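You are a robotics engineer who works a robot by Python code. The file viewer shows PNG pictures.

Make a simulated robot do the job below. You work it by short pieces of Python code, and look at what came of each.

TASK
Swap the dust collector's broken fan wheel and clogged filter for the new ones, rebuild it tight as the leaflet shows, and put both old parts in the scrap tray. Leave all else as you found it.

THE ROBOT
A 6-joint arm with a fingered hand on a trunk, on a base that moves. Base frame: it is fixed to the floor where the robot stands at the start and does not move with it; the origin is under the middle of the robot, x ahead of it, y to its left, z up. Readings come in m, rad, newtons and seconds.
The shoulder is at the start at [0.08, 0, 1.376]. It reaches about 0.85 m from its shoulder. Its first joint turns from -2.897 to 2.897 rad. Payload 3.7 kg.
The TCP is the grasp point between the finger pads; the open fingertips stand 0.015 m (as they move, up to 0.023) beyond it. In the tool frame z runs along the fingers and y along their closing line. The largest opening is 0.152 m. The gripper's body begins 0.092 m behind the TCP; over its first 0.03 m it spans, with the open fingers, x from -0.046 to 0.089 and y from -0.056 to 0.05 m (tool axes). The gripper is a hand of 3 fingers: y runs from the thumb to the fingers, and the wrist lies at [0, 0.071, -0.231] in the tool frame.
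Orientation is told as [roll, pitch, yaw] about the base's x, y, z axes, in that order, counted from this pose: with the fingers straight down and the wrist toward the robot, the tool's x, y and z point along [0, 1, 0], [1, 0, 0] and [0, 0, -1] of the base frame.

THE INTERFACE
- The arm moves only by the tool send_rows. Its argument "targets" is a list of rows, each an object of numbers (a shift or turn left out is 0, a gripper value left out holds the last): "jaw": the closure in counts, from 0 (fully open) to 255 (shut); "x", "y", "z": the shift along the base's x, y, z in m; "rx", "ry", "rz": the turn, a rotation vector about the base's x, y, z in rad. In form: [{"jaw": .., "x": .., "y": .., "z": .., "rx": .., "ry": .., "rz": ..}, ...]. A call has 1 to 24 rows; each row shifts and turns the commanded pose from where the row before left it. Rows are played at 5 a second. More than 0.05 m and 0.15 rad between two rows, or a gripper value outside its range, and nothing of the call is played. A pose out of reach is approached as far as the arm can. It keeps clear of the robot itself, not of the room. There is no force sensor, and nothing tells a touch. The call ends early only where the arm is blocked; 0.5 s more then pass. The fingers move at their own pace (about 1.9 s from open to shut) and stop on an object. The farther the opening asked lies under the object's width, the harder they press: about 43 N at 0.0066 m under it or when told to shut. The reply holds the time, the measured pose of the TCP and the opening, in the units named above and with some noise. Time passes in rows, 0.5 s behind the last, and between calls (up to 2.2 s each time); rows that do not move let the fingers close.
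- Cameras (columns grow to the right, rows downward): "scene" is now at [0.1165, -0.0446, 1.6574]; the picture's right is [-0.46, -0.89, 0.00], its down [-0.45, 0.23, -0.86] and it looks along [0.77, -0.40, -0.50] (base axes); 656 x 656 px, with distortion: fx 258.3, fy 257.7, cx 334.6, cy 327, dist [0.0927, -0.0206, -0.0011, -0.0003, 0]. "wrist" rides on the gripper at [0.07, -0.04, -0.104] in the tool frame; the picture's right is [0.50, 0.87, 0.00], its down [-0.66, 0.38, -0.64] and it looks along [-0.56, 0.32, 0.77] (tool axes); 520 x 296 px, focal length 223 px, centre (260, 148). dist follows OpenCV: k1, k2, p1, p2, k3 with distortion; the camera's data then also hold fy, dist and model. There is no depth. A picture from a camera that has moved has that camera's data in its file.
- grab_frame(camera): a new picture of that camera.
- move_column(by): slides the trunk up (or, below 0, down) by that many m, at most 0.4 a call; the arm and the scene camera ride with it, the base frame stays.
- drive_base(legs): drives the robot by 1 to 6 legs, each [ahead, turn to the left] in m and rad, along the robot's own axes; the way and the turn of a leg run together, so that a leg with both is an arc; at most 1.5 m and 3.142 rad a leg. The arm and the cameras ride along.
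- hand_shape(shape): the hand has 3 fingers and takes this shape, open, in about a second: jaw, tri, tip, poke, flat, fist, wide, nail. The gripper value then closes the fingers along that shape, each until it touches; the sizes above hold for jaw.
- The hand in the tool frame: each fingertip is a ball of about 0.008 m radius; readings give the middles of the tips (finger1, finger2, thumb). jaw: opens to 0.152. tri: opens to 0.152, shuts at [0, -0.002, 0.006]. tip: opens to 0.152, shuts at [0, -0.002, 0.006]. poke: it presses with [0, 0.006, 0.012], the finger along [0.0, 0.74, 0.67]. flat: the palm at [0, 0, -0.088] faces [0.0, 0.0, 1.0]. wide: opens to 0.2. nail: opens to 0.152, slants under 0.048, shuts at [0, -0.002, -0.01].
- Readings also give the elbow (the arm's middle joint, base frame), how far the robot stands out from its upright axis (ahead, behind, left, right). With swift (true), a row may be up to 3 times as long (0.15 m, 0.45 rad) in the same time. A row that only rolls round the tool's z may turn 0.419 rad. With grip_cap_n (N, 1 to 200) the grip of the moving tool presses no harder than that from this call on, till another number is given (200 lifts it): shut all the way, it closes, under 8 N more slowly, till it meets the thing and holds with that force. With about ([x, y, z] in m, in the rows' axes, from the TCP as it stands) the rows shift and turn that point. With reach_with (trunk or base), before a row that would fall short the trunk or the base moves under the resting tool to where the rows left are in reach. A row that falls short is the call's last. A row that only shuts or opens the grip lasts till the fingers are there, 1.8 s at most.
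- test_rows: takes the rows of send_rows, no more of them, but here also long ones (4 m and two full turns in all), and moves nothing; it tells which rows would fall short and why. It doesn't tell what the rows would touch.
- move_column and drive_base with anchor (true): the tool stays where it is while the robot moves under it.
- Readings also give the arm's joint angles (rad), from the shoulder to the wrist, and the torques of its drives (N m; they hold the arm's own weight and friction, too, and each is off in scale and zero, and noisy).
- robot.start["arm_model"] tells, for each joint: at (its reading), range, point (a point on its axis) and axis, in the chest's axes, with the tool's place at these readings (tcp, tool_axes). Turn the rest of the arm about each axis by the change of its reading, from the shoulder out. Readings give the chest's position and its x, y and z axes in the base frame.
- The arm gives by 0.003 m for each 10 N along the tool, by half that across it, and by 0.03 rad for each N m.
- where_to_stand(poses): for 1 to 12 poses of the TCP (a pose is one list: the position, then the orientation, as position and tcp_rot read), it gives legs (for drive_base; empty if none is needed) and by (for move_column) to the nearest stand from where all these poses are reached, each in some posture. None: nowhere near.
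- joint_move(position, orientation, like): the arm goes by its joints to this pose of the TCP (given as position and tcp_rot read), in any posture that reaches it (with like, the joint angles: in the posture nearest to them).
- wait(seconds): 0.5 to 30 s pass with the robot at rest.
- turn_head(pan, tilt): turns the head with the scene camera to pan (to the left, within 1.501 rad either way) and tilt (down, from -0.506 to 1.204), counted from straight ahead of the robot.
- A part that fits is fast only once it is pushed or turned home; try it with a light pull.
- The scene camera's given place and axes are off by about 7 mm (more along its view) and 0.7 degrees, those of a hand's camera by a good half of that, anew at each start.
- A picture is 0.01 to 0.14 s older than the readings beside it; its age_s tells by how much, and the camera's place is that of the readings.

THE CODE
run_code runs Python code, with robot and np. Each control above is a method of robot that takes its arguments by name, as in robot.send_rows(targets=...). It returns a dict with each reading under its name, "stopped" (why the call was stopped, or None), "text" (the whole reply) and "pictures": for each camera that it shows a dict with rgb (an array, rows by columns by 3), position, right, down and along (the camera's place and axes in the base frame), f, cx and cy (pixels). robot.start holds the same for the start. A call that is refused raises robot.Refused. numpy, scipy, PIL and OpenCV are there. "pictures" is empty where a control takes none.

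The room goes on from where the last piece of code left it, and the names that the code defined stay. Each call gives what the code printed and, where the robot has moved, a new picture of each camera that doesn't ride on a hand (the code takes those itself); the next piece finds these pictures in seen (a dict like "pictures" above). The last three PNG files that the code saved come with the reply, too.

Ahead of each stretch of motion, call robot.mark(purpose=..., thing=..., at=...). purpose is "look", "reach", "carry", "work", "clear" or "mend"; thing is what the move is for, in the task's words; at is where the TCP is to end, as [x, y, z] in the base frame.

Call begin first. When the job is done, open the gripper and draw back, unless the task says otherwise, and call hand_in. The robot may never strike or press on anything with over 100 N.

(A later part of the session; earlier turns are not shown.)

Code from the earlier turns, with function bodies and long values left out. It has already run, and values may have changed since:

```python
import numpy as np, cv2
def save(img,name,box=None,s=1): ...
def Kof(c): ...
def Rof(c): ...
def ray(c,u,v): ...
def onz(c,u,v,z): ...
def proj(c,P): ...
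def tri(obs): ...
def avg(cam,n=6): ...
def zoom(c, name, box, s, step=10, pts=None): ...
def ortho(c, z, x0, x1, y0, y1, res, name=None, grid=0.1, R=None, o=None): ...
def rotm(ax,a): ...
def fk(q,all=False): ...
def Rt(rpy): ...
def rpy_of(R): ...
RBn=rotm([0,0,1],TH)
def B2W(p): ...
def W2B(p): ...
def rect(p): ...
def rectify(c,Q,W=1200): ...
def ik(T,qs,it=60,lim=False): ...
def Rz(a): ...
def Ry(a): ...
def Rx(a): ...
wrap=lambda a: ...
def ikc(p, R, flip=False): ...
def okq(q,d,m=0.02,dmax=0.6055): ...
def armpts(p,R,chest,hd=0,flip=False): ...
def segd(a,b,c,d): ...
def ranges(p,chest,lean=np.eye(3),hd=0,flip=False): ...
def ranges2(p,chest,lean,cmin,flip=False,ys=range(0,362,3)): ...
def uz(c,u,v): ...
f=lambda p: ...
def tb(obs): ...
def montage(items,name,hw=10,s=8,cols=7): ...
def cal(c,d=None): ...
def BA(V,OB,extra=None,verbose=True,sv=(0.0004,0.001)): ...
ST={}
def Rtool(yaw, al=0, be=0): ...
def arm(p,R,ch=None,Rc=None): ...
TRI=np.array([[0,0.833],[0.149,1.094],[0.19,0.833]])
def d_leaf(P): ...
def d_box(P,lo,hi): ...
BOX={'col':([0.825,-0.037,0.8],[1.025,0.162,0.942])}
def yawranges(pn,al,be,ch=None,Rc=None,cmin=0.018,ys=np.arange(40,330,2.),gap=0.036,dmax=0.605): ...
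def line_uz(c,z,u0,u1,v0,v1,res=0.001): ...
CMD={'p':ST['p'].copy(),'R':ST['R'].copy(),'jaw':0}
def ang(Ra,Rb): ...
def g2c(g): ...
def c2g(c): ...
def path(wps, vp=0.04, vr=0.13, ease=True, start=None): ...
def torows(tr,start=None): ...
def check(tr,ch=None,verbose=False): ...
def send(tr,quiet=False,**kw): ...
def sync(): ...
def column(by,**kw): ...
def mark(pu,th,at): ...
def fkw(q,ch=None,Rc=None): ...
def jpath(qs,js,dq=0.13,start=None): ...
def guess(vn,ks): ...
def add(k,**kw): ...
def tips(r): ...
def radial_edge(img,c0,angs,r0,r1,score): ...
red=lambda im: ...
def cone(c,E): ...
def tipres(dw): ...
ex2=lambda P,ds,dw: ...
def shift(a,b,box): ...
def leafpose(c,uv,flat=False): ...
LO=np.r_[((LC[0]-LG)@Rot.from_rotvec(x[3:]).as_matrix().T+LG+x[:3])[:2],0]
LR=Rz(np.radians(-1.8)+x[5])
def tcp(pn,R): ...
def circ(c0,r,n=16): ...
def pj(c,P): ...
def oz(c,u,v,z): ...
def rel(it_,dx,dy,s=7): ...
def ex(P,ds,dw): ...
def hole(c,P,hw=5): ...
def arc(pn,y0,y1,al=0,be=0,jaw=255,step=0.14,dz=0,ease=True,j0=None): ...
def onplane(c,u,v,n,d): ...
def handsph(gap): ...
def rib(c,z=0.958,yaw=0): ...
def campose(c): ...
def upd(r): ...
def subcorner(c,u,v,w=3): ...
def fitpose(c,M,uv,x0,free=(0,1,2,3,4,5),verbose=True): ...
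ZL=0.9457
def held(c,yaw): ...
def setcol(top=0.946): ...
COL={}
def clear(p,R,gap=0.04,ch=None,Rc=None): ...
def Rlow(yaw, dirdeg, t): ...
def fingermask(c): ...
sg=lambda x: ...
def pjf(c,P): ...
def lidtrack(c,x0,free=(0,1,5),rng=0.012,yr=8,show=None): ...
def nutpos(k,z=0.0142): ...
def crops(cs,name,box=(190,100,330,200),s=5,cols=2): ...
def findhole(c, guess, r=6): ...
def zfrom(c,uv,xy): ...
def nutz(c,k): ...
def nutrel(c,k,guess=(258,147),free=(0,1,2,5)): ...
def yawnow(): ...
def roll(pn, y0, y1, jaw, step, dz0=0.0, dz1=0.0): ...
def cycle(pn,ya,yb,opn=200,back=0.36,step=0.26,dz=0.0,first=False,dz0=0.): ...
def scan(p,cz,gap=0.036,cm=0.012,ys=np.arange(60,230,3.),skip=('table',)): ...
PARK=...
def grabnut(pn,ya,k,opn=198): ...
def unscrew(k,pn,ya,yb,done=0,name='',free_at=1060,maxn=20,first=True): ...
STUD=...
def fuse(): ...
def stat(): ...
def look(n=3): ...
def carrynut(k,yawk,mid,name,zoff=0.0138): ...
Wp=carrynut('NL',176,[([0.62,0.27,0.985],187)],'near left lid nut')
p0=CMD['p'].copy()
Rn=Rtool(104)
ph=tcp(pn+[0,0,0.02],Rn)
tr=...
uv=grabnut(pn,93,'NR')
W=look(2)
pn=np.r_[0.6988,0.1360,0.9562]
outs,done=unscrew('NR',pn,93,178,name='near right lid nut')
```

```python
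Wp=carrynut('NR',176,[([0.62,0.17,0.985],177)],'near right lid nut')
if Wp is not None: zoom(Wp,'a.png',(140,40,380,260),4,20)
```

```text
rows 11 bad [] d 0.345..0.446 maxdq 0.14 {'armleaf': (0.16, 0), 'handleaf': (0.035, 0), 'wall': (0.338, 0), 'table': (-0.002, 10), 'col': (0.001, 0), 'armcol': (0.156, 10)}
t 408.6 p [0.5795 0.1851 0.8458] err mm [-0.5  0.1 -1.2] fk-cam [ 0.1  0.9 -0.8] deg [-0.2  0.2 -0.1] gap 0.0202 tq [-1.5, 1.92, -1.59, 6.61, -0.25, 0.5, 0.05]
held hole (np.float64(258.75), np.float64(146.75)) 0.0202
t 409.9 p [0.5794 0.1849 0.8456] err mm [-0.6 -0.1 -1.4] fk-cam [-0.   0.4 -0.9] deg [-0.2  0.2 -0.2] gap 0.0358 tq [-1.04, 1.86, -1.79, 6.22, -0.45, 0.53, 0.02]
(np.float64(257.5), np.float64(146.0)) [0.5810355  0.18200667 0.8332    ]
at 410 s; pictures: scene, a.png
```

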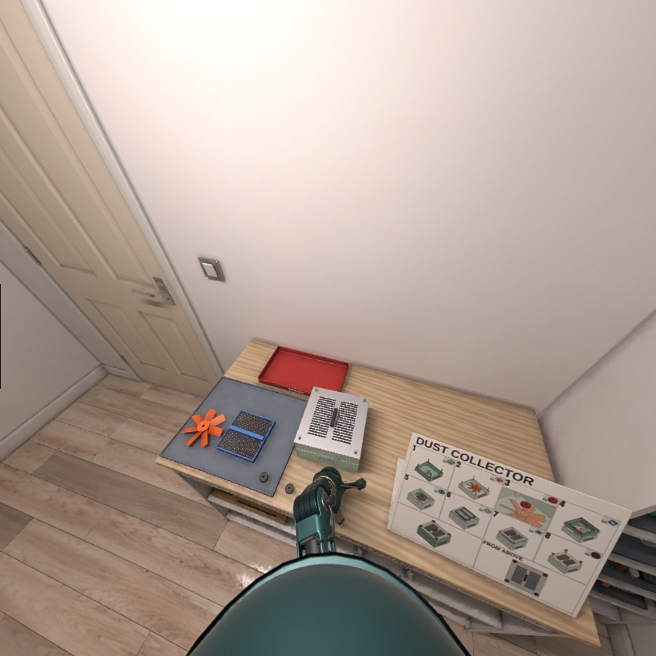

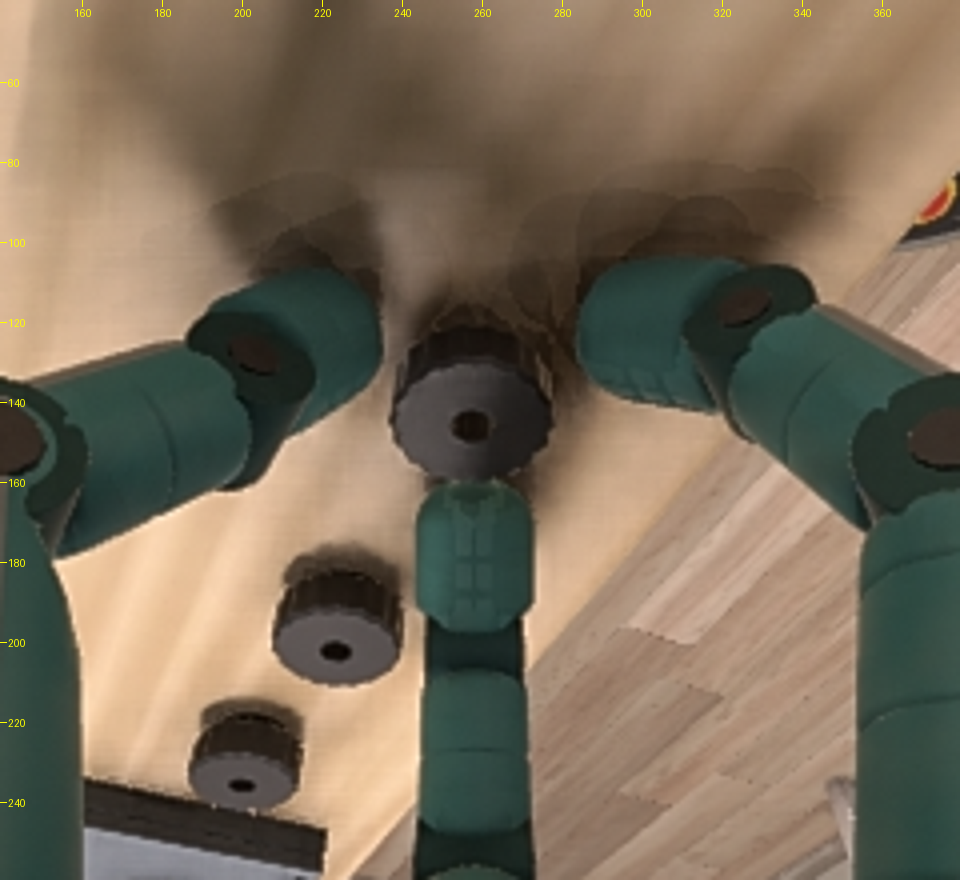

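```python
S=avg('scene',8)
zoom(S,'a.png',(380,420,640,620),5,20)
zoom(S,'b.png',(150,335,400,520),5,20)
print(BOX,COL)
```

```text
{} {'c': array([0.7768, 0.2287]), 'yaw': np.float64(0.0715584993317675), 'top': 0.96}
at 410 s; pictures: a.png, b.png
```

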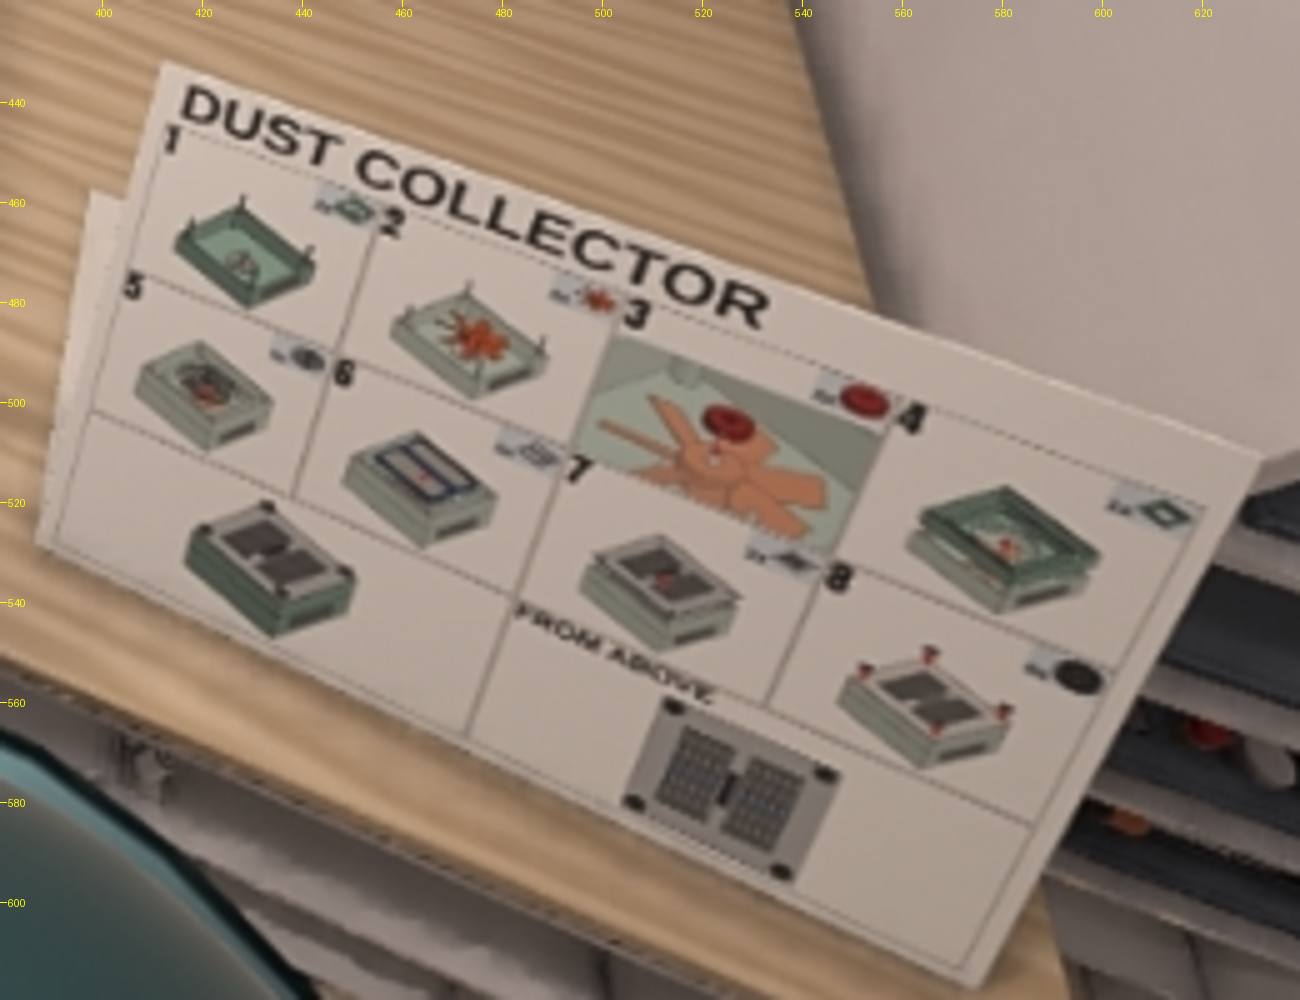

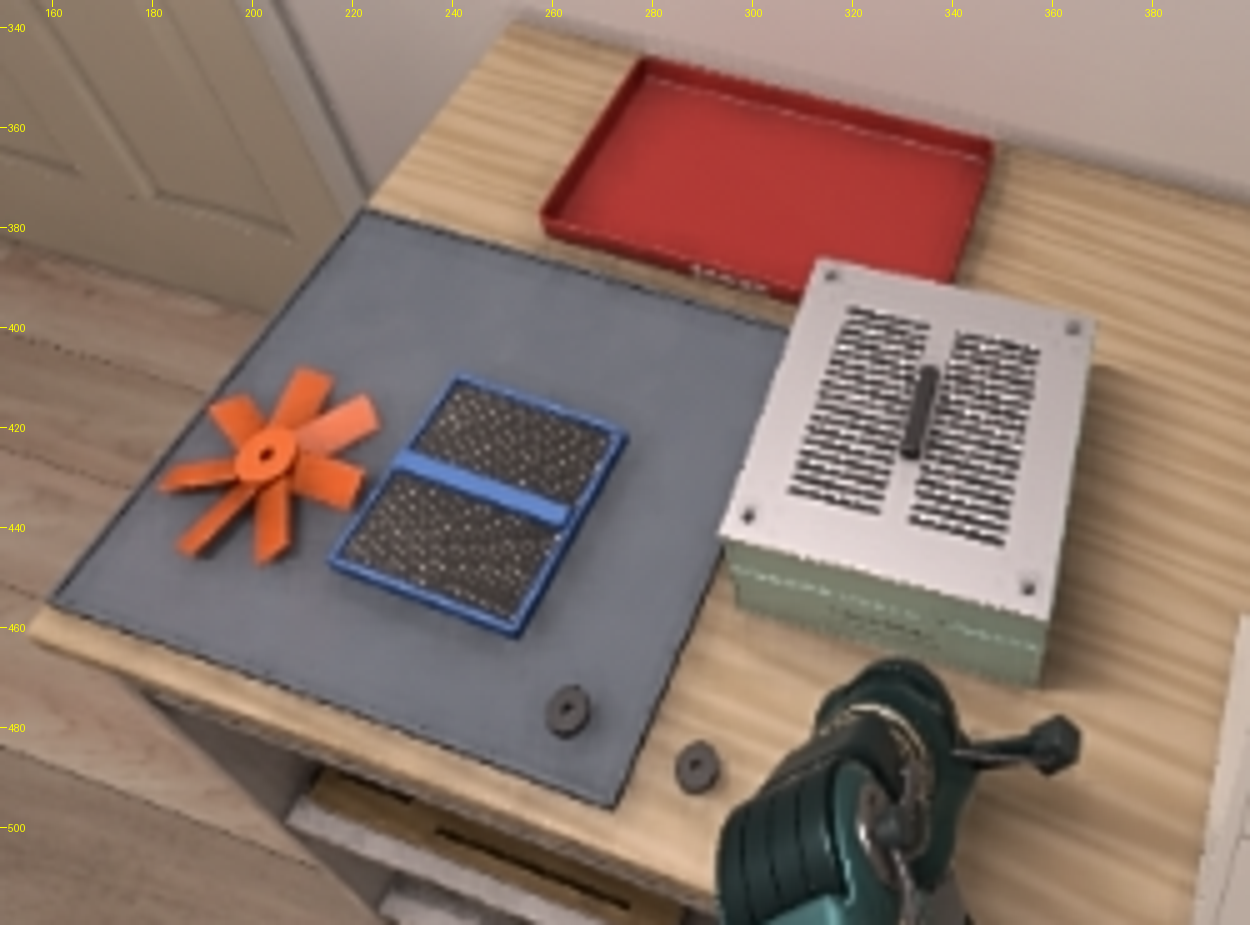

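```python
print(robot.start['stands out'])
def base_at(su,sv,hd):
    Rc=Rz(np.radians(hd));c=np.array([su,sv,0])-Rc@[0.08,0,0];return c,Rc
def armtab(p,R,ch,Rc):
    q,d,S,E,E2,W=arm(p,R,ch,Rc);t=np.linspace(0,1,8)[:,None]
    AP=np.vstack([E2+(W-E2)*t,E+(W-E)*t,S+(E-S)*t]);AR=np.r_[np.full(16,0.045),np.full(8,0.06)]
    return (d_box(AP,[0.527,-0.45,0.0],[1.1,0.745,0.86])-AR).min()
def feas(p,R,su,sv,hd=10,gap=0.04,czs=np.arange(1.0,1.481,0.02),skip=('table','col')):
    c,Rc=base_at(su,sv,hd);ok=[]
    for cz in czs:
        ch=c+[0,0,cz];q,d,o=clear(np.array(p),R,gap,ch,Rc)
        if okq(q,d,0.03,0.602) and min(v for k,v in o.items() if k not in skip)>0.015 and armtab(np.array(p),R,ch,Rc)>0.02: ok.append(cz)
    return '%.2f-%.2f'%(ok[0],ok[-1]) if ok else '   --    '
KP={'lid 154':([0.777,0.22,0.96],Rtool(154)),'lid up':([0.777,0.22,1.0],Rtool(154)),
'park150':([0.905,0.005,0.85],Rtool(150)),'park140':([0.905,0.005,0.85],Rtool(140)),'park120':([0.905,0.005,0.85],Rtool(120)),'park150hi':([0.905,0.005,0.99],Rtool(148)),'park120hi':([0.905,0.005,0.99],Rtool(120)),
'filt124':([0.777,0.227,0.935],Rtool(124)),'filt164':([0.777,0.227,0.935],Rtool(164)),
'trayF170':([0.98,0.335,0.85],Rtool(170)),'trayF150':([0.98,0.335,0.85],Rtool(150)),'trayF150hi':([0.98,0.335,0.97],Rtool(150)),
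'trayW180':([0.972,0.48,0.865],Rtool(180)),'trayW180L':([0.972,0.48,0.865],Rlow(180,200,8)),
'newW':([0.67,0.675,0.865],Rtool(200)),'newW150':([0.67,0.675,0.865],Rtool(150)),'newF':([0.68,0.51,0.86],Rtool(180)),'newF120':([0.68,0.51,0.86],Rtool(120)),
'hub160':([0.777,0.227,0.885],Rtool(160)),'hub60':([0.777,0.227,0.885],Rtool(60)),'guardP':([0.82,0.45,0.85],Rtool(160))}
print('%12s'%'',*['   %.2f  '%s for s in (0.092,0.2,0.24,0.28,0.32)])
for k,(p,R) in KP.items(): print('%12s'%k,*[feas(p,R,0.335,s) for s in (0.092,0.2,0.24,0.28,0.32)])
```

```text
[0.659, 0.268, 0.385, 0.304]
                0.09      0.20      0.24      0.28      0.32  
     lid 154 1.26-1.48 1.26-1.48 1.26-1.48 1.24-1.48 1.30-1.48
      lid up 1.30-1.48 1.30-1.48 1.30-1.48 1.28-1.48 1.34-1.48
     park150    --     1.26-1.36 1.28-1.32    --        --    
     park140 1.38-1.38 1.26-1.34 1.24-1.32 1.22-1.28 1.18-1.22
     park120 1.24-1.34 1.24-1.32 1.24-1.28 1.20-1.24 1.16-1.18
   park150hi 1.28-1.48 1.14-1.48 1.30-1.46    --        --    
   park120hi 1.00-1.48 1.00-1.46 1.02-1.42 1.06-1.38 1.12-1.32
     filt124 1.30-1.48 1.28-1.48 1.26-1.48 1.26-1.48 1.24-1.48
     filt164 1.22-1.48 1.22-1.48 1.26-1.48 1.40-1.48    --    
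    trayF170    --     1.16-1.16 1.20-1.22 1.20-1.24 1.22-1.24
    trayF150    --        --        --     1.18-1.18 1.18-1.20
  trayF150hi    --        --     1.14-1.26 1.10-1.30 1.08-1.32
    trayW180    --        --        --     1.06-1.12 1.00-1.22
   trayW180L    --     1.10-1.12 1.12-1.22 1.00-1.28 1.06-1.30
        newW    --     1.12-1.38 1.16-1.44 1.20-1.48 1.22-1.48
     newW150    --     1.08-1.24 1.16-1.34 1.20-1.40 1.22-1.46
        newF 1.16-1.42 1.22-1.48 1.24-1.48 1.24-1.48 1.24-1.48
     newF120 1.26-1.28 1.34-1.44 1.34-1.48 1.34-1.48 1.34-1.48
      hub160 1.24-1.48 1.26-1.48 1.26-1.48 1.26-1.48 1.40-1.48
       hub60 1.42-1.42 1.42-1.46 1.42-1.46 1.40-1.48 1.38-1.48
      guardP 1.04-1.28 1.18-1.40 1.20-1.44 1.22-1.46 1.24-1.48
at 410 s; pictures: none, as the robot has not moved
```

```python
cB,RcB=base_at(0.336,0.26,5);chB=cB+[0,0,1.30]
pre=np.array([0.777,0.220,1.0]);Rpre=Rtool(154.2)
prel=RcB.T@(pre-chB);Rrel=RcB.T@Rpre
p1=ST['ch']+ST['Rc']@prel;R1=ST['Rc']@Rrel;print(cB,p1)
p0=CMD['p'].copy()
tr=path([(p0+[0,0,0.02],CMD['R'],198),(p0+[0.02,0,0.12],Rtool(174),190),([0.70,0.15,1.09],Rtool(168),185),(p1,R1,185)],vp=[0.02,0.045,0.045,0.045])
bad=check(tr,verbose=True)
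def simlegs(x,legs):
    x=np.array(x,float)
    for s,t in legs:
        for k in range(20):
            h=x[2]+t/40;x+=[s/20*np.cos(h),s/20*np.sin(h),t/20]
        print(np.round(x[:2],3),round(np.degrees(x[2]),1))
    return x
def basepose():
    b=ST['r']['robot x, y, heading'];return np.r_[W2B([b[0],b[1],0])[:2],b[2]+np.radians(15)]
print(basepose());simlegs(basepose(),[[-0.13,1.3],[0.21,0],[0.11,-1.48]])
```

```text
[0.25630442 0.25302754 0.        ] [0.77934691 0.13228357 1.178     ]
0 [0.58  0.185 0.855] [-0.25 -0.28  1.78 -0.46 -0.94 -2.38] 0.4392 {'armleaf': 0.219, 'handleaf': 0.083, 'wall': 0.452, 'table': 0.005, 'col': 0.032, 'armcol': 0.16}
1 [0.581 0.185 0.881] [-0.25 -0.29  1.88 -0.43 -1.03 -2.43] 0.4163 {'armleaf': 0.229, 'handleaf': 0.088, 'wall': 0.451, 'table': 0.032, 'col': 0.031, 'armcol': 0.175}
2 [0.589 0.185 0.926] [-0.23 -0.27  2.04 -0.4  -1.19 -2.51] 0.3816 {'armleaf': 0.241, 'handleaf': 0.096, 'wall': 0.443, 'table': 0.077, 'col': 0.024, 'armcol': 0.2}
3 [0.601 0.185 0.97 ] [-0.21 -0.22  2.16 -0.37 -1.35 -2.59] 0.3523 {'armleaf': 0.251, 'handleaf': 0.103, 'wall': 0.43, 'table': 0.12, 'col': 0.029, 'armcol': 0.228}
4 [0.62  0.18  1.005] [-0.16 -0.14  2.23 -0.35 -1.48 -2.66] 0.3366 {'armleaf': 0.251, 'handleaf': 0.1, 'wall': 0.411, 'table': 0.155, 'col': 0.042, 'armcol': 0.247}
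5 [0.648 0.169 1.037] [-0.08 -0.02  2.25 -0.32 -1.59 -2.74] 0.3314 {'armleaf': 0.244, 'handleaf': 0.09, 'wall': 0.383, 'table': 0.187, 'col': 0.062, 'armcol': 0.25}
6 [0.679 0.157 1.068] [-0.01  0.1   2.24 -0.3  -1.69 -2.81] 0.3347 {'armleaf': 0.231, 'handleaf': 0.091, 'wall': 0.352, 'table': 0.218, 'col': 0.093, 'armcol': 0.238}
7 [0.708 0.148 1.099] [ 0.04  0.23  2.2  -0.29 -1.78 -2.85] 0.3425 {'armleaf': 0.218, 'handleaf': 0.11, 'wall': 0.323, 'table': 0.25, 'col': 0.125, 'armcol': 0.219}
8 [0.736 0.141 1.131] [ 0.07  0.36  2.15 -0.28 -1.85 -2.88] 0.355 {'armleaf': 0.202, 'handleaf': 0.106, 'wall': 0.295, 'table': 0.282, 'col': 0.157, 'armcol': 0.2}
9 [0.765 0.135 1.162] [ 0.1   0.49  2.08 -0.28 -1.9  -2.9 ] 0.373 {'armleaf': 0.185, 'handleaf': 0.116, 'wall': 0.267, 'table': 0.313, 'col': 0.188, 'armcol': 0.194}
10 [0.779 0.132 1.178] [ 0.11  0.55  2.03 -0.29 -1.91 -2.91] 0.3838 {'armleaf': 0.178, 'handleaf': 0.126, 'wall': 0.253, 'table': 0.329, 'col': 0.203, 'armcol': 0.197}
rows 11 bad [] d 0.331..0.439 maxdq 0.16 {'armleaf': (0.178, 10), 'handleaf': (0.083, 0), 'wall': (0.253, 10), 'table': (0.005, 0), 'col': (0.024, 2), 'armcol': (0.16, 0)}
[0.26212453 0.0718925  0.26979939]
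[ 0.189 -0.024] 89.9
[0.189 0.186] 89.9
[0.257 0.26 ] 5.1
at 410 s; pictures: none, as the robot has not moved
```

```python
mark('reach','lid',pre)
r=send(tr)
def drive(legs,**kw):
    ch0,Rc0=ST['ch'].copy(),ST['Rc'].copy()
    r=upd(robot.drive_base(legs=legs,**kw))
    if not kw.get('anchor'):
        D=ST['Rc']@Rc0.T;z=CMD['p'][2];CMD['p']=ST['ch']+D@(CMD['p']-ch0);CMD['p'][2]=z;CMD['R']=D@CMD['R']
    if r['stopped']: print('STOPPED',r['stopped'])
    print('base',np.round(basepose(),4),np.degrees(basepose()[2]));stat();return r
r=drive([[-0.13,1.3],[0.21,0]])
S90=avg('scene',6);W90=look(4)
zoom(S90,'a.png',(328,200,656,656),2.5,20)
zoom(W90,'b.png',(0,0,520,296),2,20)
```

```text
t 412.6 p [0.7773 0.1307 1.1753] err mm [-2.  -1.6 -2.7] fk-cam [0.  0.2 0.1] deg [-0.1  0.5 -0.3] gap 0.0418 tq [-1.61, 11.54, -1.79, 5.24, -0.36, 0.77, 0.01]
base [0.1869 0.1963 1.5838] 90.74502051629483
t 418.0 p [0.2605 0.7146 1.174 ] err mm [ 1.6 -1.  -4. ] fk-cam [-0.3  1.2 -0.2] deg [-0.3 -0.1 -0.2] gap 0.0418 tq [-1.36, 12.02, -1.59, 4.73, -0.27, 0.58, 0.05]
at 418 s; pictures: scene, a.png, b.png
```

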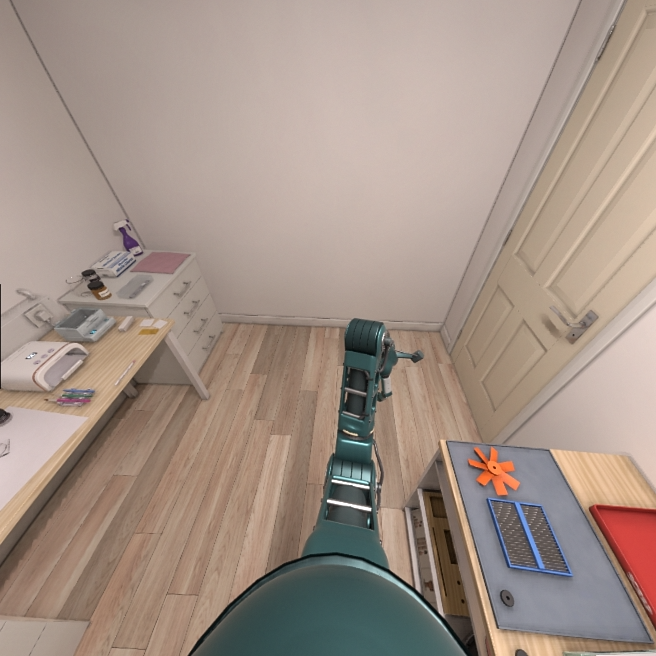

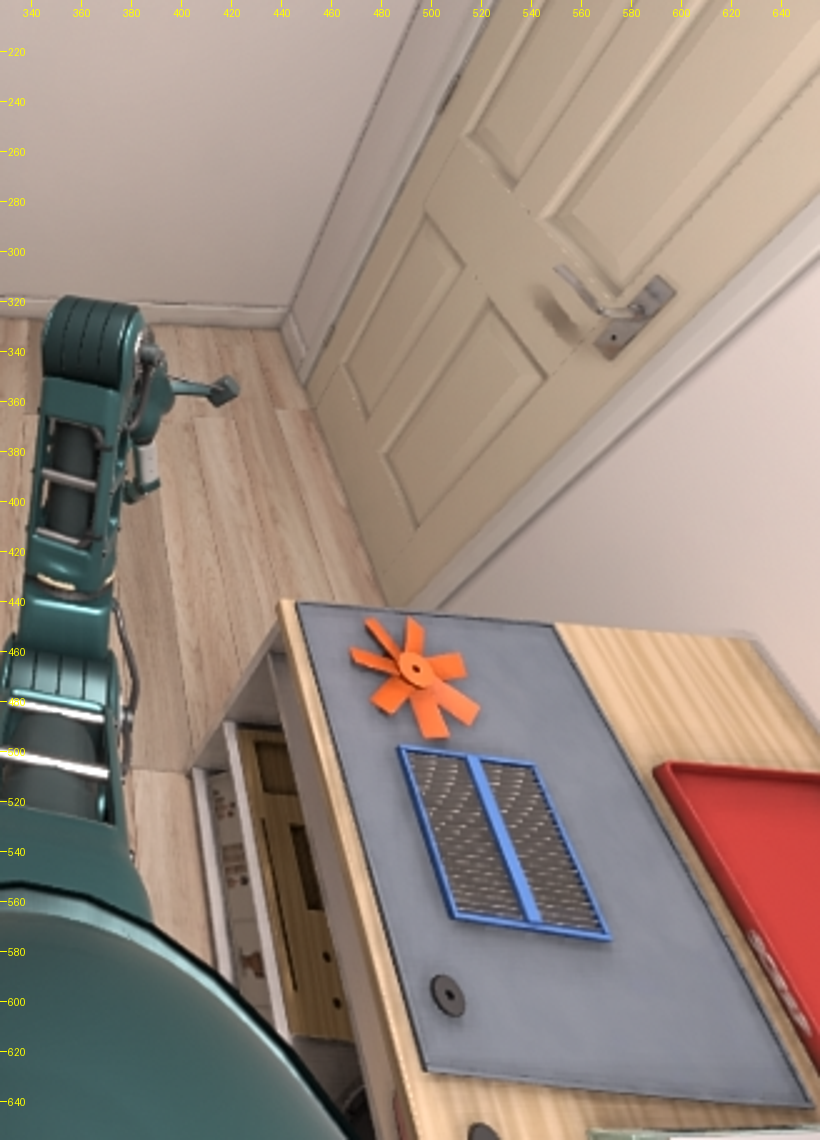

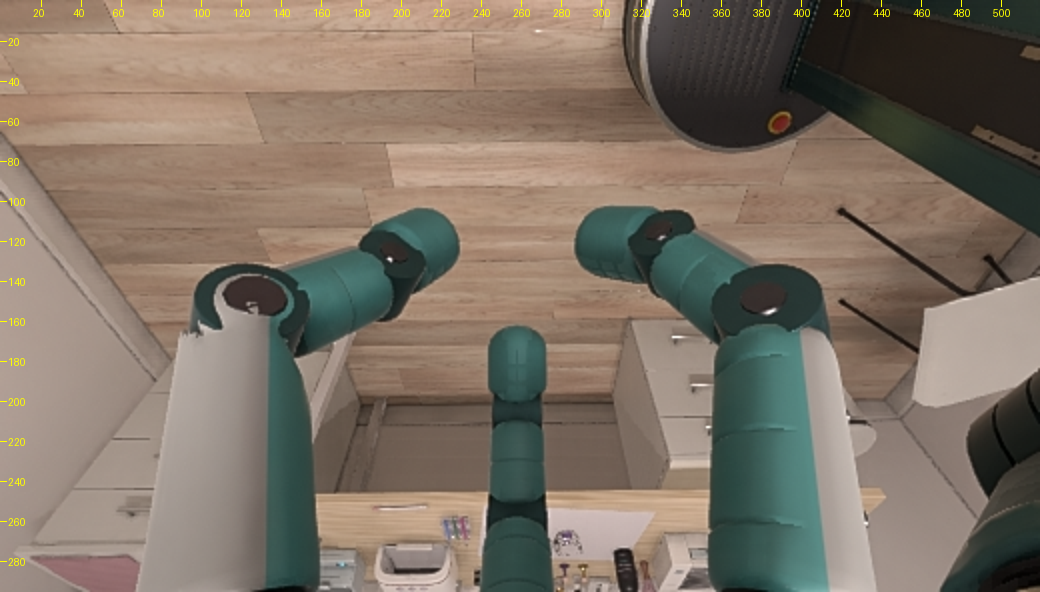

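```python
ortho(cal(W90),0.2,-0.2,0.6,-0.1,0.7,0.001,'a.png',0.1,R=RBn,o=np.zeros(3))
print(ST['r']['stands out'])
simlegs(basepose(),[[0.11,-1.50]])
```

```text
[0.583, 0.268, 0.304, 0.304]
[0.254 0.27 ] 4.8
at 418 s; pictures: a.png
```

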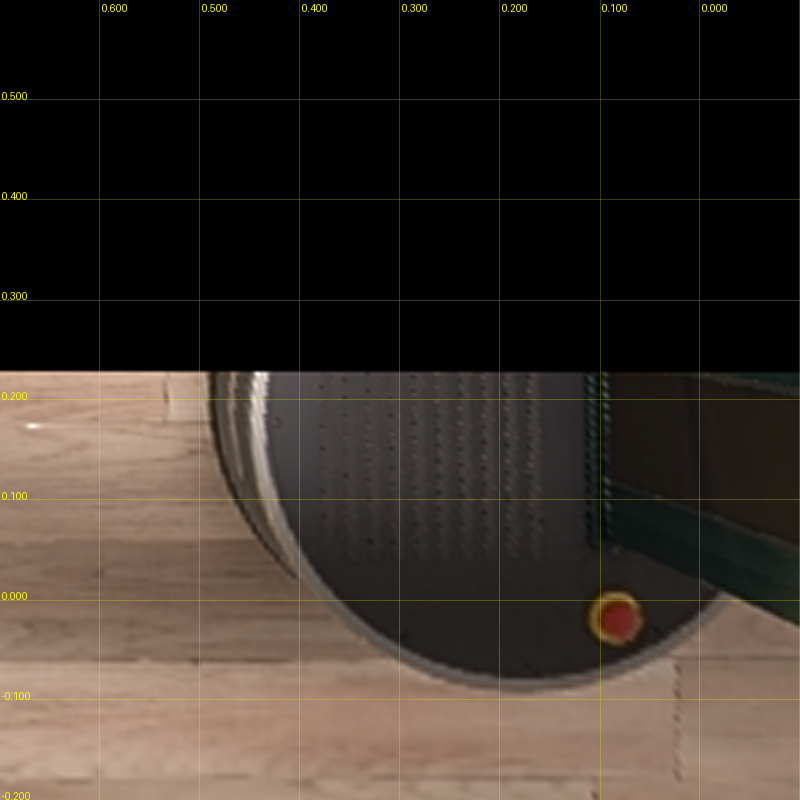

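```python
r=drive([[0.108,-1.52]])
print(CMD['p'],yawnow())
q,d,o=clear(CMD['p']-[0,0,0.17],CMD['R'],0.042,ST['ch']-[0,0,0.17]);print(o)
SB0=avg('scene',6);WB0=look(4)
zoom(WB0,'b.png',(0,0,520,296),2,20)
```

```text
base [0.2536 0.2707 0.0408] 2.3376327276088054
t 422.1 p [0.7728 0.2143 1.1753] err mm [-1.8 -1.5 -2.7] fk-cam [-0.6  0.4  1.8] deg [ 0.   0.3 -0.2] gap 0.0418 tq [-0.8, 12.07, -1.61, 4.98, -0.21, 0.74, 0.0]
[0.77463761 0.21577683 1.178     ] 151.84282374405663
{'armleaf': np.float64(0.22368861457623887), 'handleaf': np.float64(0.11590087361321968), 'wall': np.float64(0.26198482704502124), 'table': np.float64(0.15849427891193346), 'col': np.float64(0.03349427891193341), 'armcol': np.float64(0.0667337479813161)}
at 422 s; pictures: scene, b.png
```

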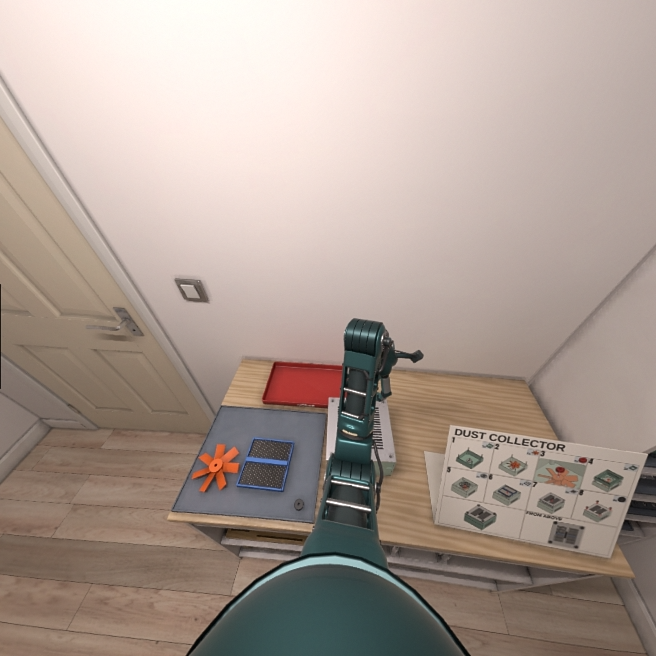

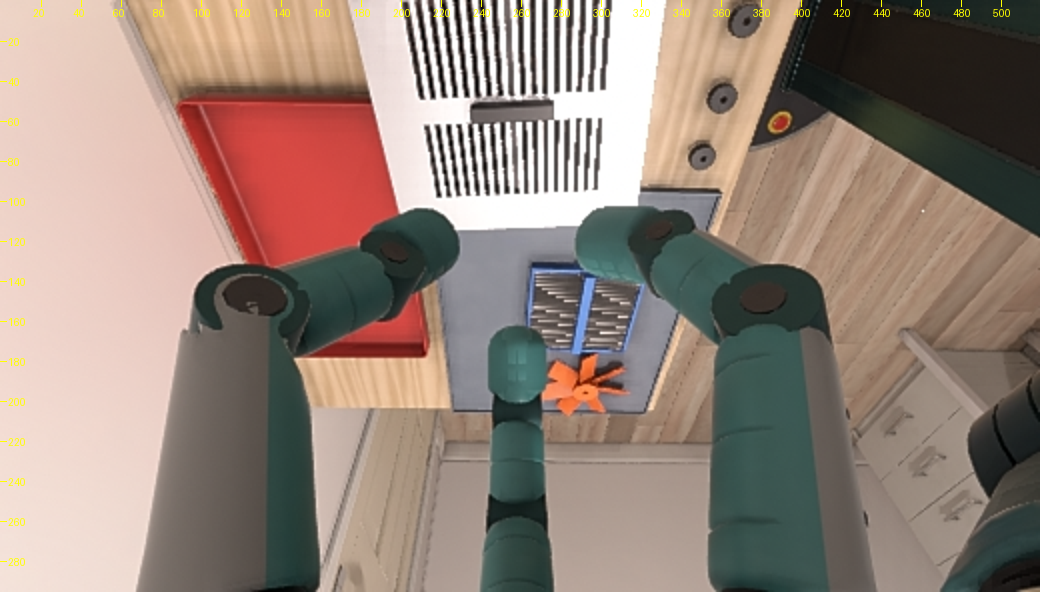

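```python
x=lidtrack(WB0,[0.777,0.2288,ZL,0,0,np.radians(4.2)],rng=0.006,yr=3)
SU,SV=(ST['ch']+ST['Rc']@[0.08,0,0])[:2];HD=np.degrees(basepose()[2]);print(SU,SV,HD)
# parking candidates: lid centre, lid yaw -> hand yaw = lid yaw+150
def sq(c,yaw,h=0.1): return np.array([np.r_[c[:2],0]+Rz(np.radians(yaw))@[a*h,b*h,0] for a,b in [(1,-1),(1,1),(-1,1),(-1,-1)]])
def sqedge(c,yaw,h=0.1,n=20):
    C=sq(c,yaw,h);return np.vstack([C[i]+(C[(i+1)%4]-C[i])*t for i in range(4) for t in np.linspace(0,1,n)[:,None]])
def dcol(P): return d_box((P-np.r_[COL['c'],0])@Rz(COL['yaw']),[-.1,-.1,0.8],[.1,.1,COL['top']])
for c in [(0.87,0.0),(0.885,0.005),(0.9,0.01),(0.87,-0.01)]:
  for ly in (4,-5,-12):
    E=sqedge(c,ly)+[0,0,0.84];p=np.r_[c,0.85]+Rz(np.radians(ly))@[0,-0.009,0]
    print(c,ly,'col %.3f leaf %.3f'%(dcol(E).min(),d_leaf(E).min()),feas(p,Rtool(150+ly),SU,SV,HD,czs=np.arange(1.1,1.48,0.01)),feas(p+[0,0,0.13],Rtool(150+ly),SU,SV,HD))
for z in (0.96,0.98,1.0): print(z,feas([0.777,0.22,z],Rtool(154),SU,SV,HD,czs=np.arange(1.1,1.48,0.01)))
print(LO,LR,TRI)
```

```text
lid [0.7753 0.2286 0.9457] deg [0.  0.  4.1] corr -0.87
0.3359118938391197 0.2738516647994237 2.3376327276088054
(0.87, 0.0) 4 col 0.035 leaf 0.002    --        --    
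(0.87, 0.0) -5 col 0.020 leaf 0.000 1.31-1.35 1.44-1.48
(0.87, 0.0) -12 col 0.011 leaf 0.000 1.25-1.35 1.16-1.48
(0.885, 0.005) 4 col 0.031 leaf 0.017    --        --    
(0.885, 0.005) -5 col 0.016 leaf 0.013 1.24-1.33 1.38-1.46
(0.885, 0.005) -12 col 0.007 leaf 0.002 1.24-1.33 1.14-1.46
(0.9, 0.01) 4 col 0.027 leaf 0.033    --        --    
(0.9, 0.01) -5 col 0.012 leaf 0.028 1.23-1.31 1.30-1.44
(0.9, 0.01) -12 col 0.003 leaf 0.017 1.23-1.30 1.00-1.42
(0.87, -0.01) 4 col 0.045 leaf 0.002    --        --    
(0.87, -0.01) -5 col 0.030 leaf 0.000    --     1.48-1.48
(0.87, -0.01) -12 col 0.021 leaf 0.000 1.24-1.34 1.14-1.46
0.96 1.24-1.47
0.98 1.26-1.47
1.0 1.28-1.47
[0.57894907 0.01033591 0.        ] [[ 0.99890577  0.04676817  0.        ]
 [-0.04676817  0.99890577  0.        ]
 [ 0.          0.          1.        ]] [[0.    0.833]
 [0.149 1.094]
 [0.19  0.833]]
at 422 s; pictures: none, as the robot has not moved
```

```python
r=column(-0.195)
W=look(4);x=lidtrack(W,[0.777,0.2288,ZL,0,0,np.radians(4.2)],rng=0.006,yr=3)
zoom(W,'b.png',(100,0,420,220),3.5,20,pts=pj(W,rib(x[:2],0.9595,x[5])))
```

```text
t 424.8 p [0.7732 0.2146 0.9806] err mm [-1.4 -1.1 -2.2] fk-cam [-1.5  1.5  0. ] deg [ 0.1  0.3 -0.3] gap 0.0418 tq [-1.29, 12.16, -1.89, 5.01, -0.3, 0.74, 0.0]
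lid [0.7756 0.2288 0.9457] deg [0.   0.   4.02] corr -0.92
at 425 s; pictures: scene, b.png
```

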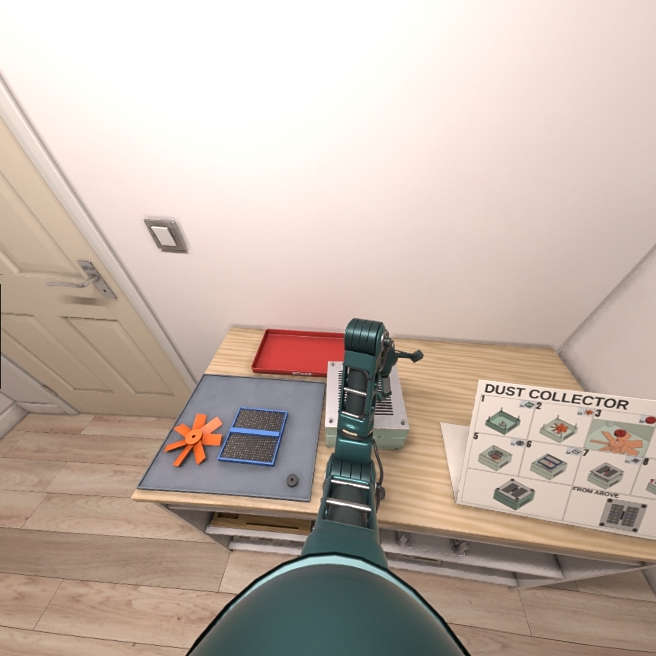

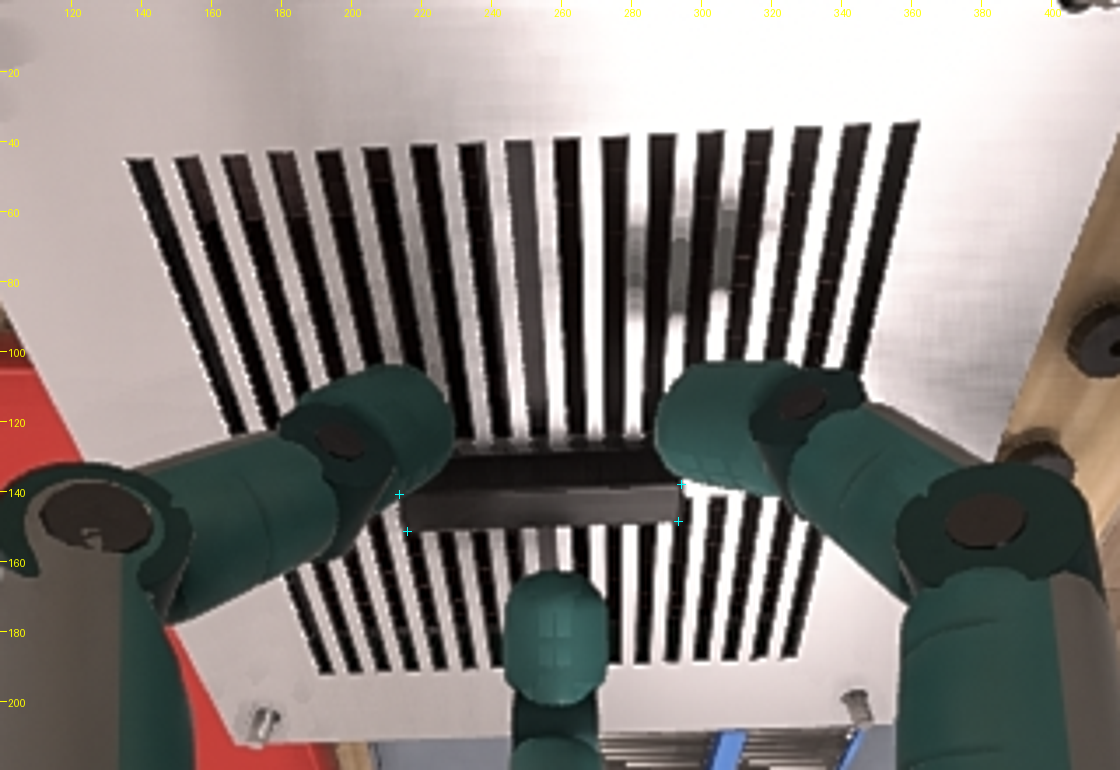

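```python
LID0=x.copy()
pg=np.r_[x[:2],0.9612]+Rz(x[5])@[0,-0.009,0]+[0.001,0.001,0];Rg=Rtool(150+np.degrees(x[5]))
mark('reach','lid',pg)
r=send(path([(pg,Rg,188)],vp=0.01))
r=send([(pg,Rg,255),(pg,Rg,255)],grip_cap_n=12)
print(r['fingertips'])
W=look(3);x=lidtrack(W,LID0,rng=0.004,yr=3)
zoom(W,'b.png',(100,0,420,220),3.5,20,pts=pj(W,rib(x[:2],0.9595,x[5])))
```

```text
t 425.9 p [0.7759 0.2195 0.9609] err mm [-1.3 -1.3 -0.3] fk-cam [-0.6 -0.   0.7] deg [-0.   0.2 -0.4] gap 0.0409 tq [-0.66, 10.01, -1.64, 4.82, -0.19, 0.48, -0.01]
t 426.8 p [0.7754 0.2201 0.9611] err mm [-1.8 -0.7 -0.1] fk-cam [-0.6  0.1  0.7] deg [ 0.   0.2 -0.4] gap 0.0234 tq [-0.83, 10.02, -1.57, 4.03, -0.41, 0.45, -0.08]
[[0.0167, 0.0104, 0.0061], [-0.0192, 0.0105, 0.0055], [0.0002, -0.0179, 0.0055]]
lid [0.776  0.2288 0.9457] deg [0.   0.   4.12] corr -0.91
at 427 s; pictures: scene, b.png
```

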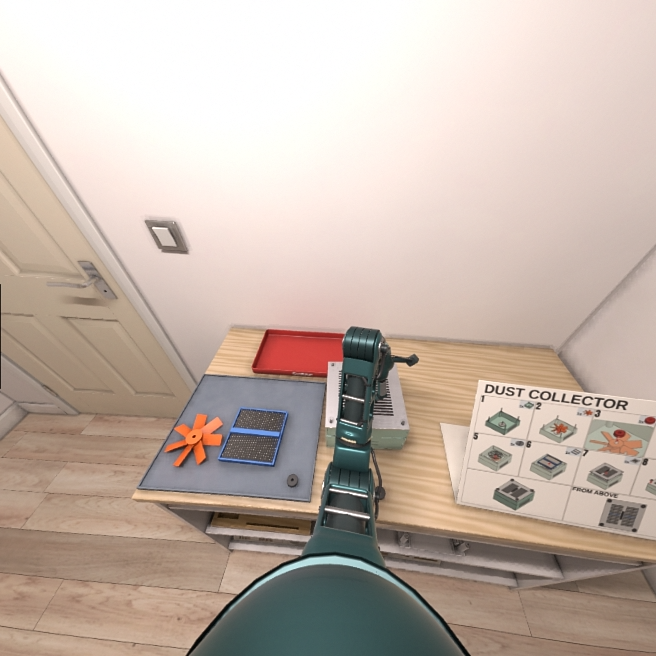

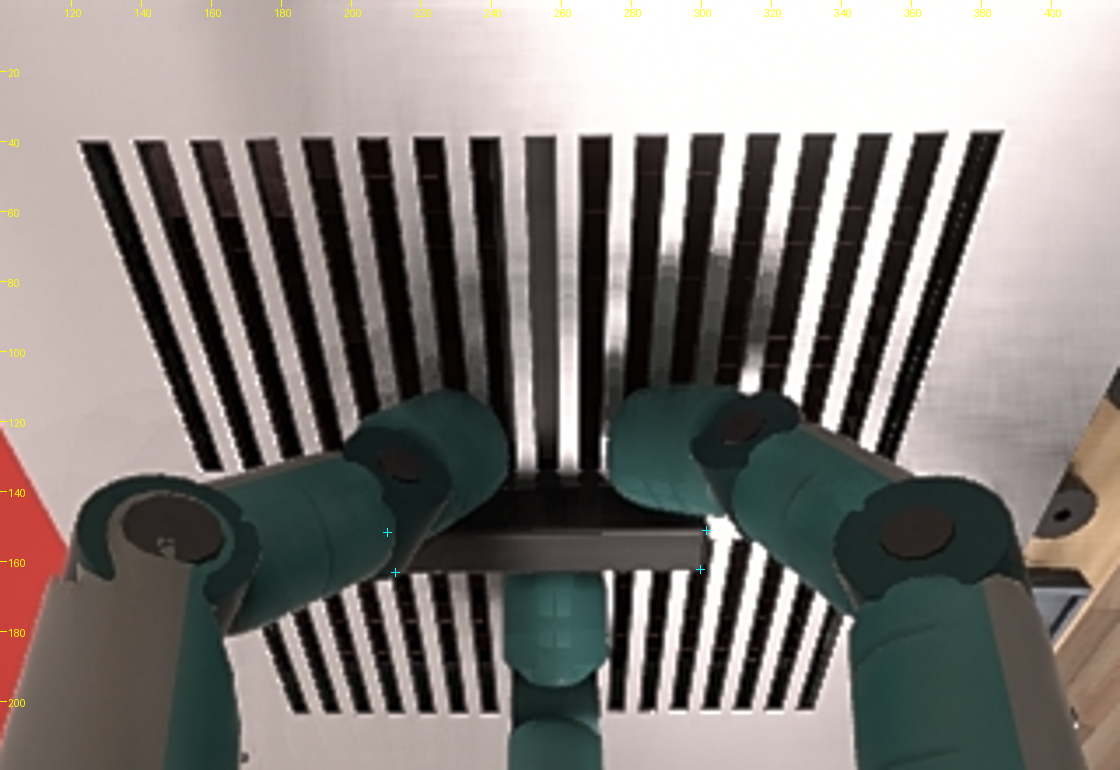

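```python
r=send([(pg,Rg,255)]*4,grip_cap_n=14)
print(r['fingertips'])
W=look(3);x=lidtrack(W,LID0,rng=0.004,yr=3)
zoom(W,'b.png',(100,0,420,220),3.5,20,pts=pj(W,rib(x[:2],0.9595,x[5])))
```

```text
t 428.1 p [0.7753 0.2198 0.961 ] err mm [-1.9 -1.1 -0.2] fk-cam [-0.4 -0.1  0.8] deg [-0.   0.2 -0.4] gap 0.0055 tq [-0.93, 10.2, -1.48, 4.8, -0.52, 0.66, -0.04]
[[0.0057, 0.004, 0.0059], [-0.0181, 0.0107, 0.0051], [0.0006, -0.0058, 0.0063]]
lid [0.7761 0.2289 0.9457] deg [0.   0.   4.14] corr -0.90
at 428 s; pictures: scene, b.png
```

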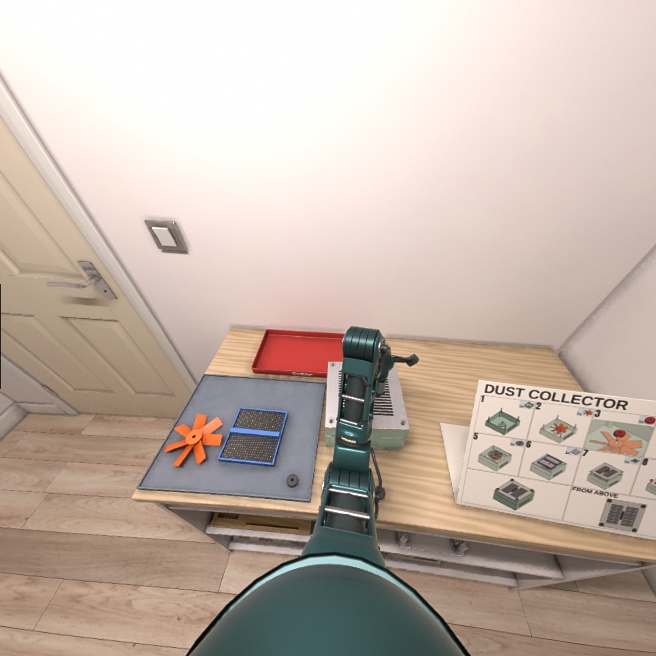

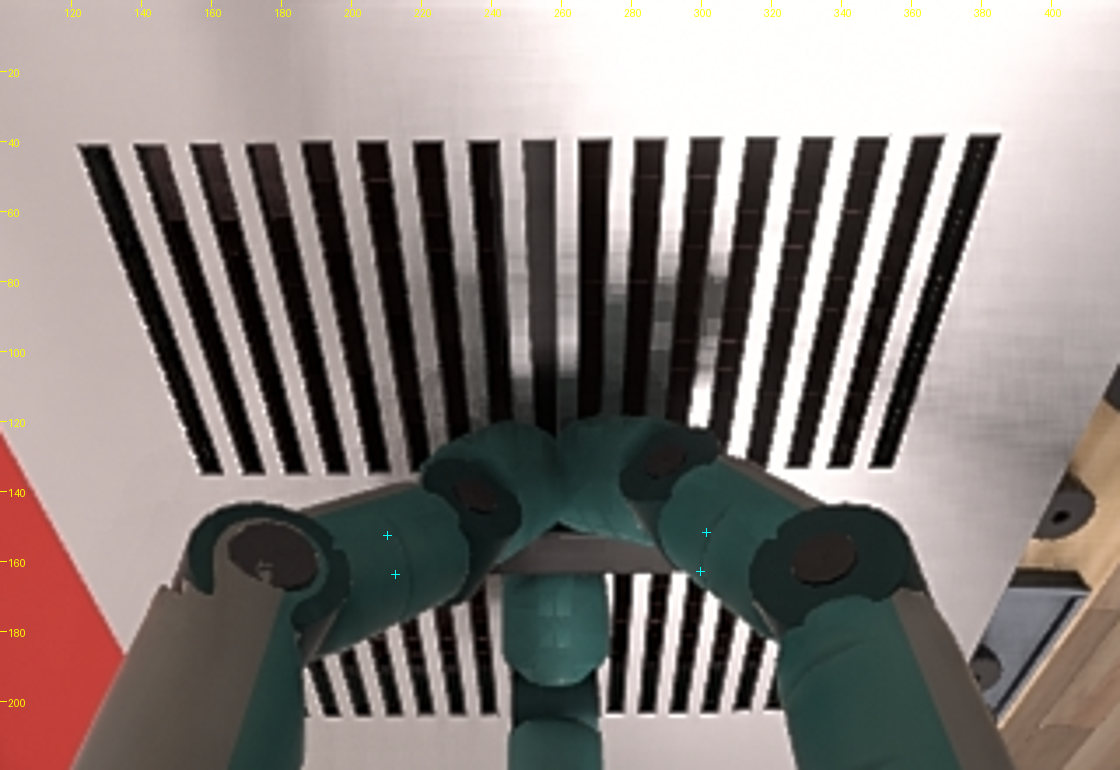

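```python
LPK=np.array([0.90,-0.003,0.8332+0.003]);LPY=-10.
mark('carry','lid',LPK+[0,0,0.015])
Wg=W;pmg=ST['pm'].copy()
r=send(path([(pg+[0,0,0.028],Rg,255)],vp=0.006))
print(r['fingertips'])
W=look(3);x=lidtrack(W,LID0+[0,0,0.026,0,0,0],free=(0,1,2,3,4,5),rng=0.004,yr=3)
zoom(W,'b.png',(0,0,520,296),2.2,20,pts=pj(W,rib(x[:2],x[2]+0.014,x[5])))
S=avg('scene',4);zoom(S,'a.png',(280,320,460,480),6,20)
```

```text
t 429.7 p [0.7759 0.2196 0.9867] err mm [-1.3 -1.3 -2.5] fk-cam [ 0.5 -0.2 -0.6] deg [-0.1  0.3 -0.4] gap 0.0055 tq [-1.65, 13.53, -1.59, 5.9, -0.38, 0.79, 0.03]
[[0.0059, 0.0032, 0.0061], [-0.0176, 0.0098, 0.0049], [0.0006, -0.0058, 0.0063]]
lid [0.7766 0.2281 0.9709] deg [-0.26  0.67  4.49] corr -0.90
at 430 s; pictures: scene, b.png, a.png
```

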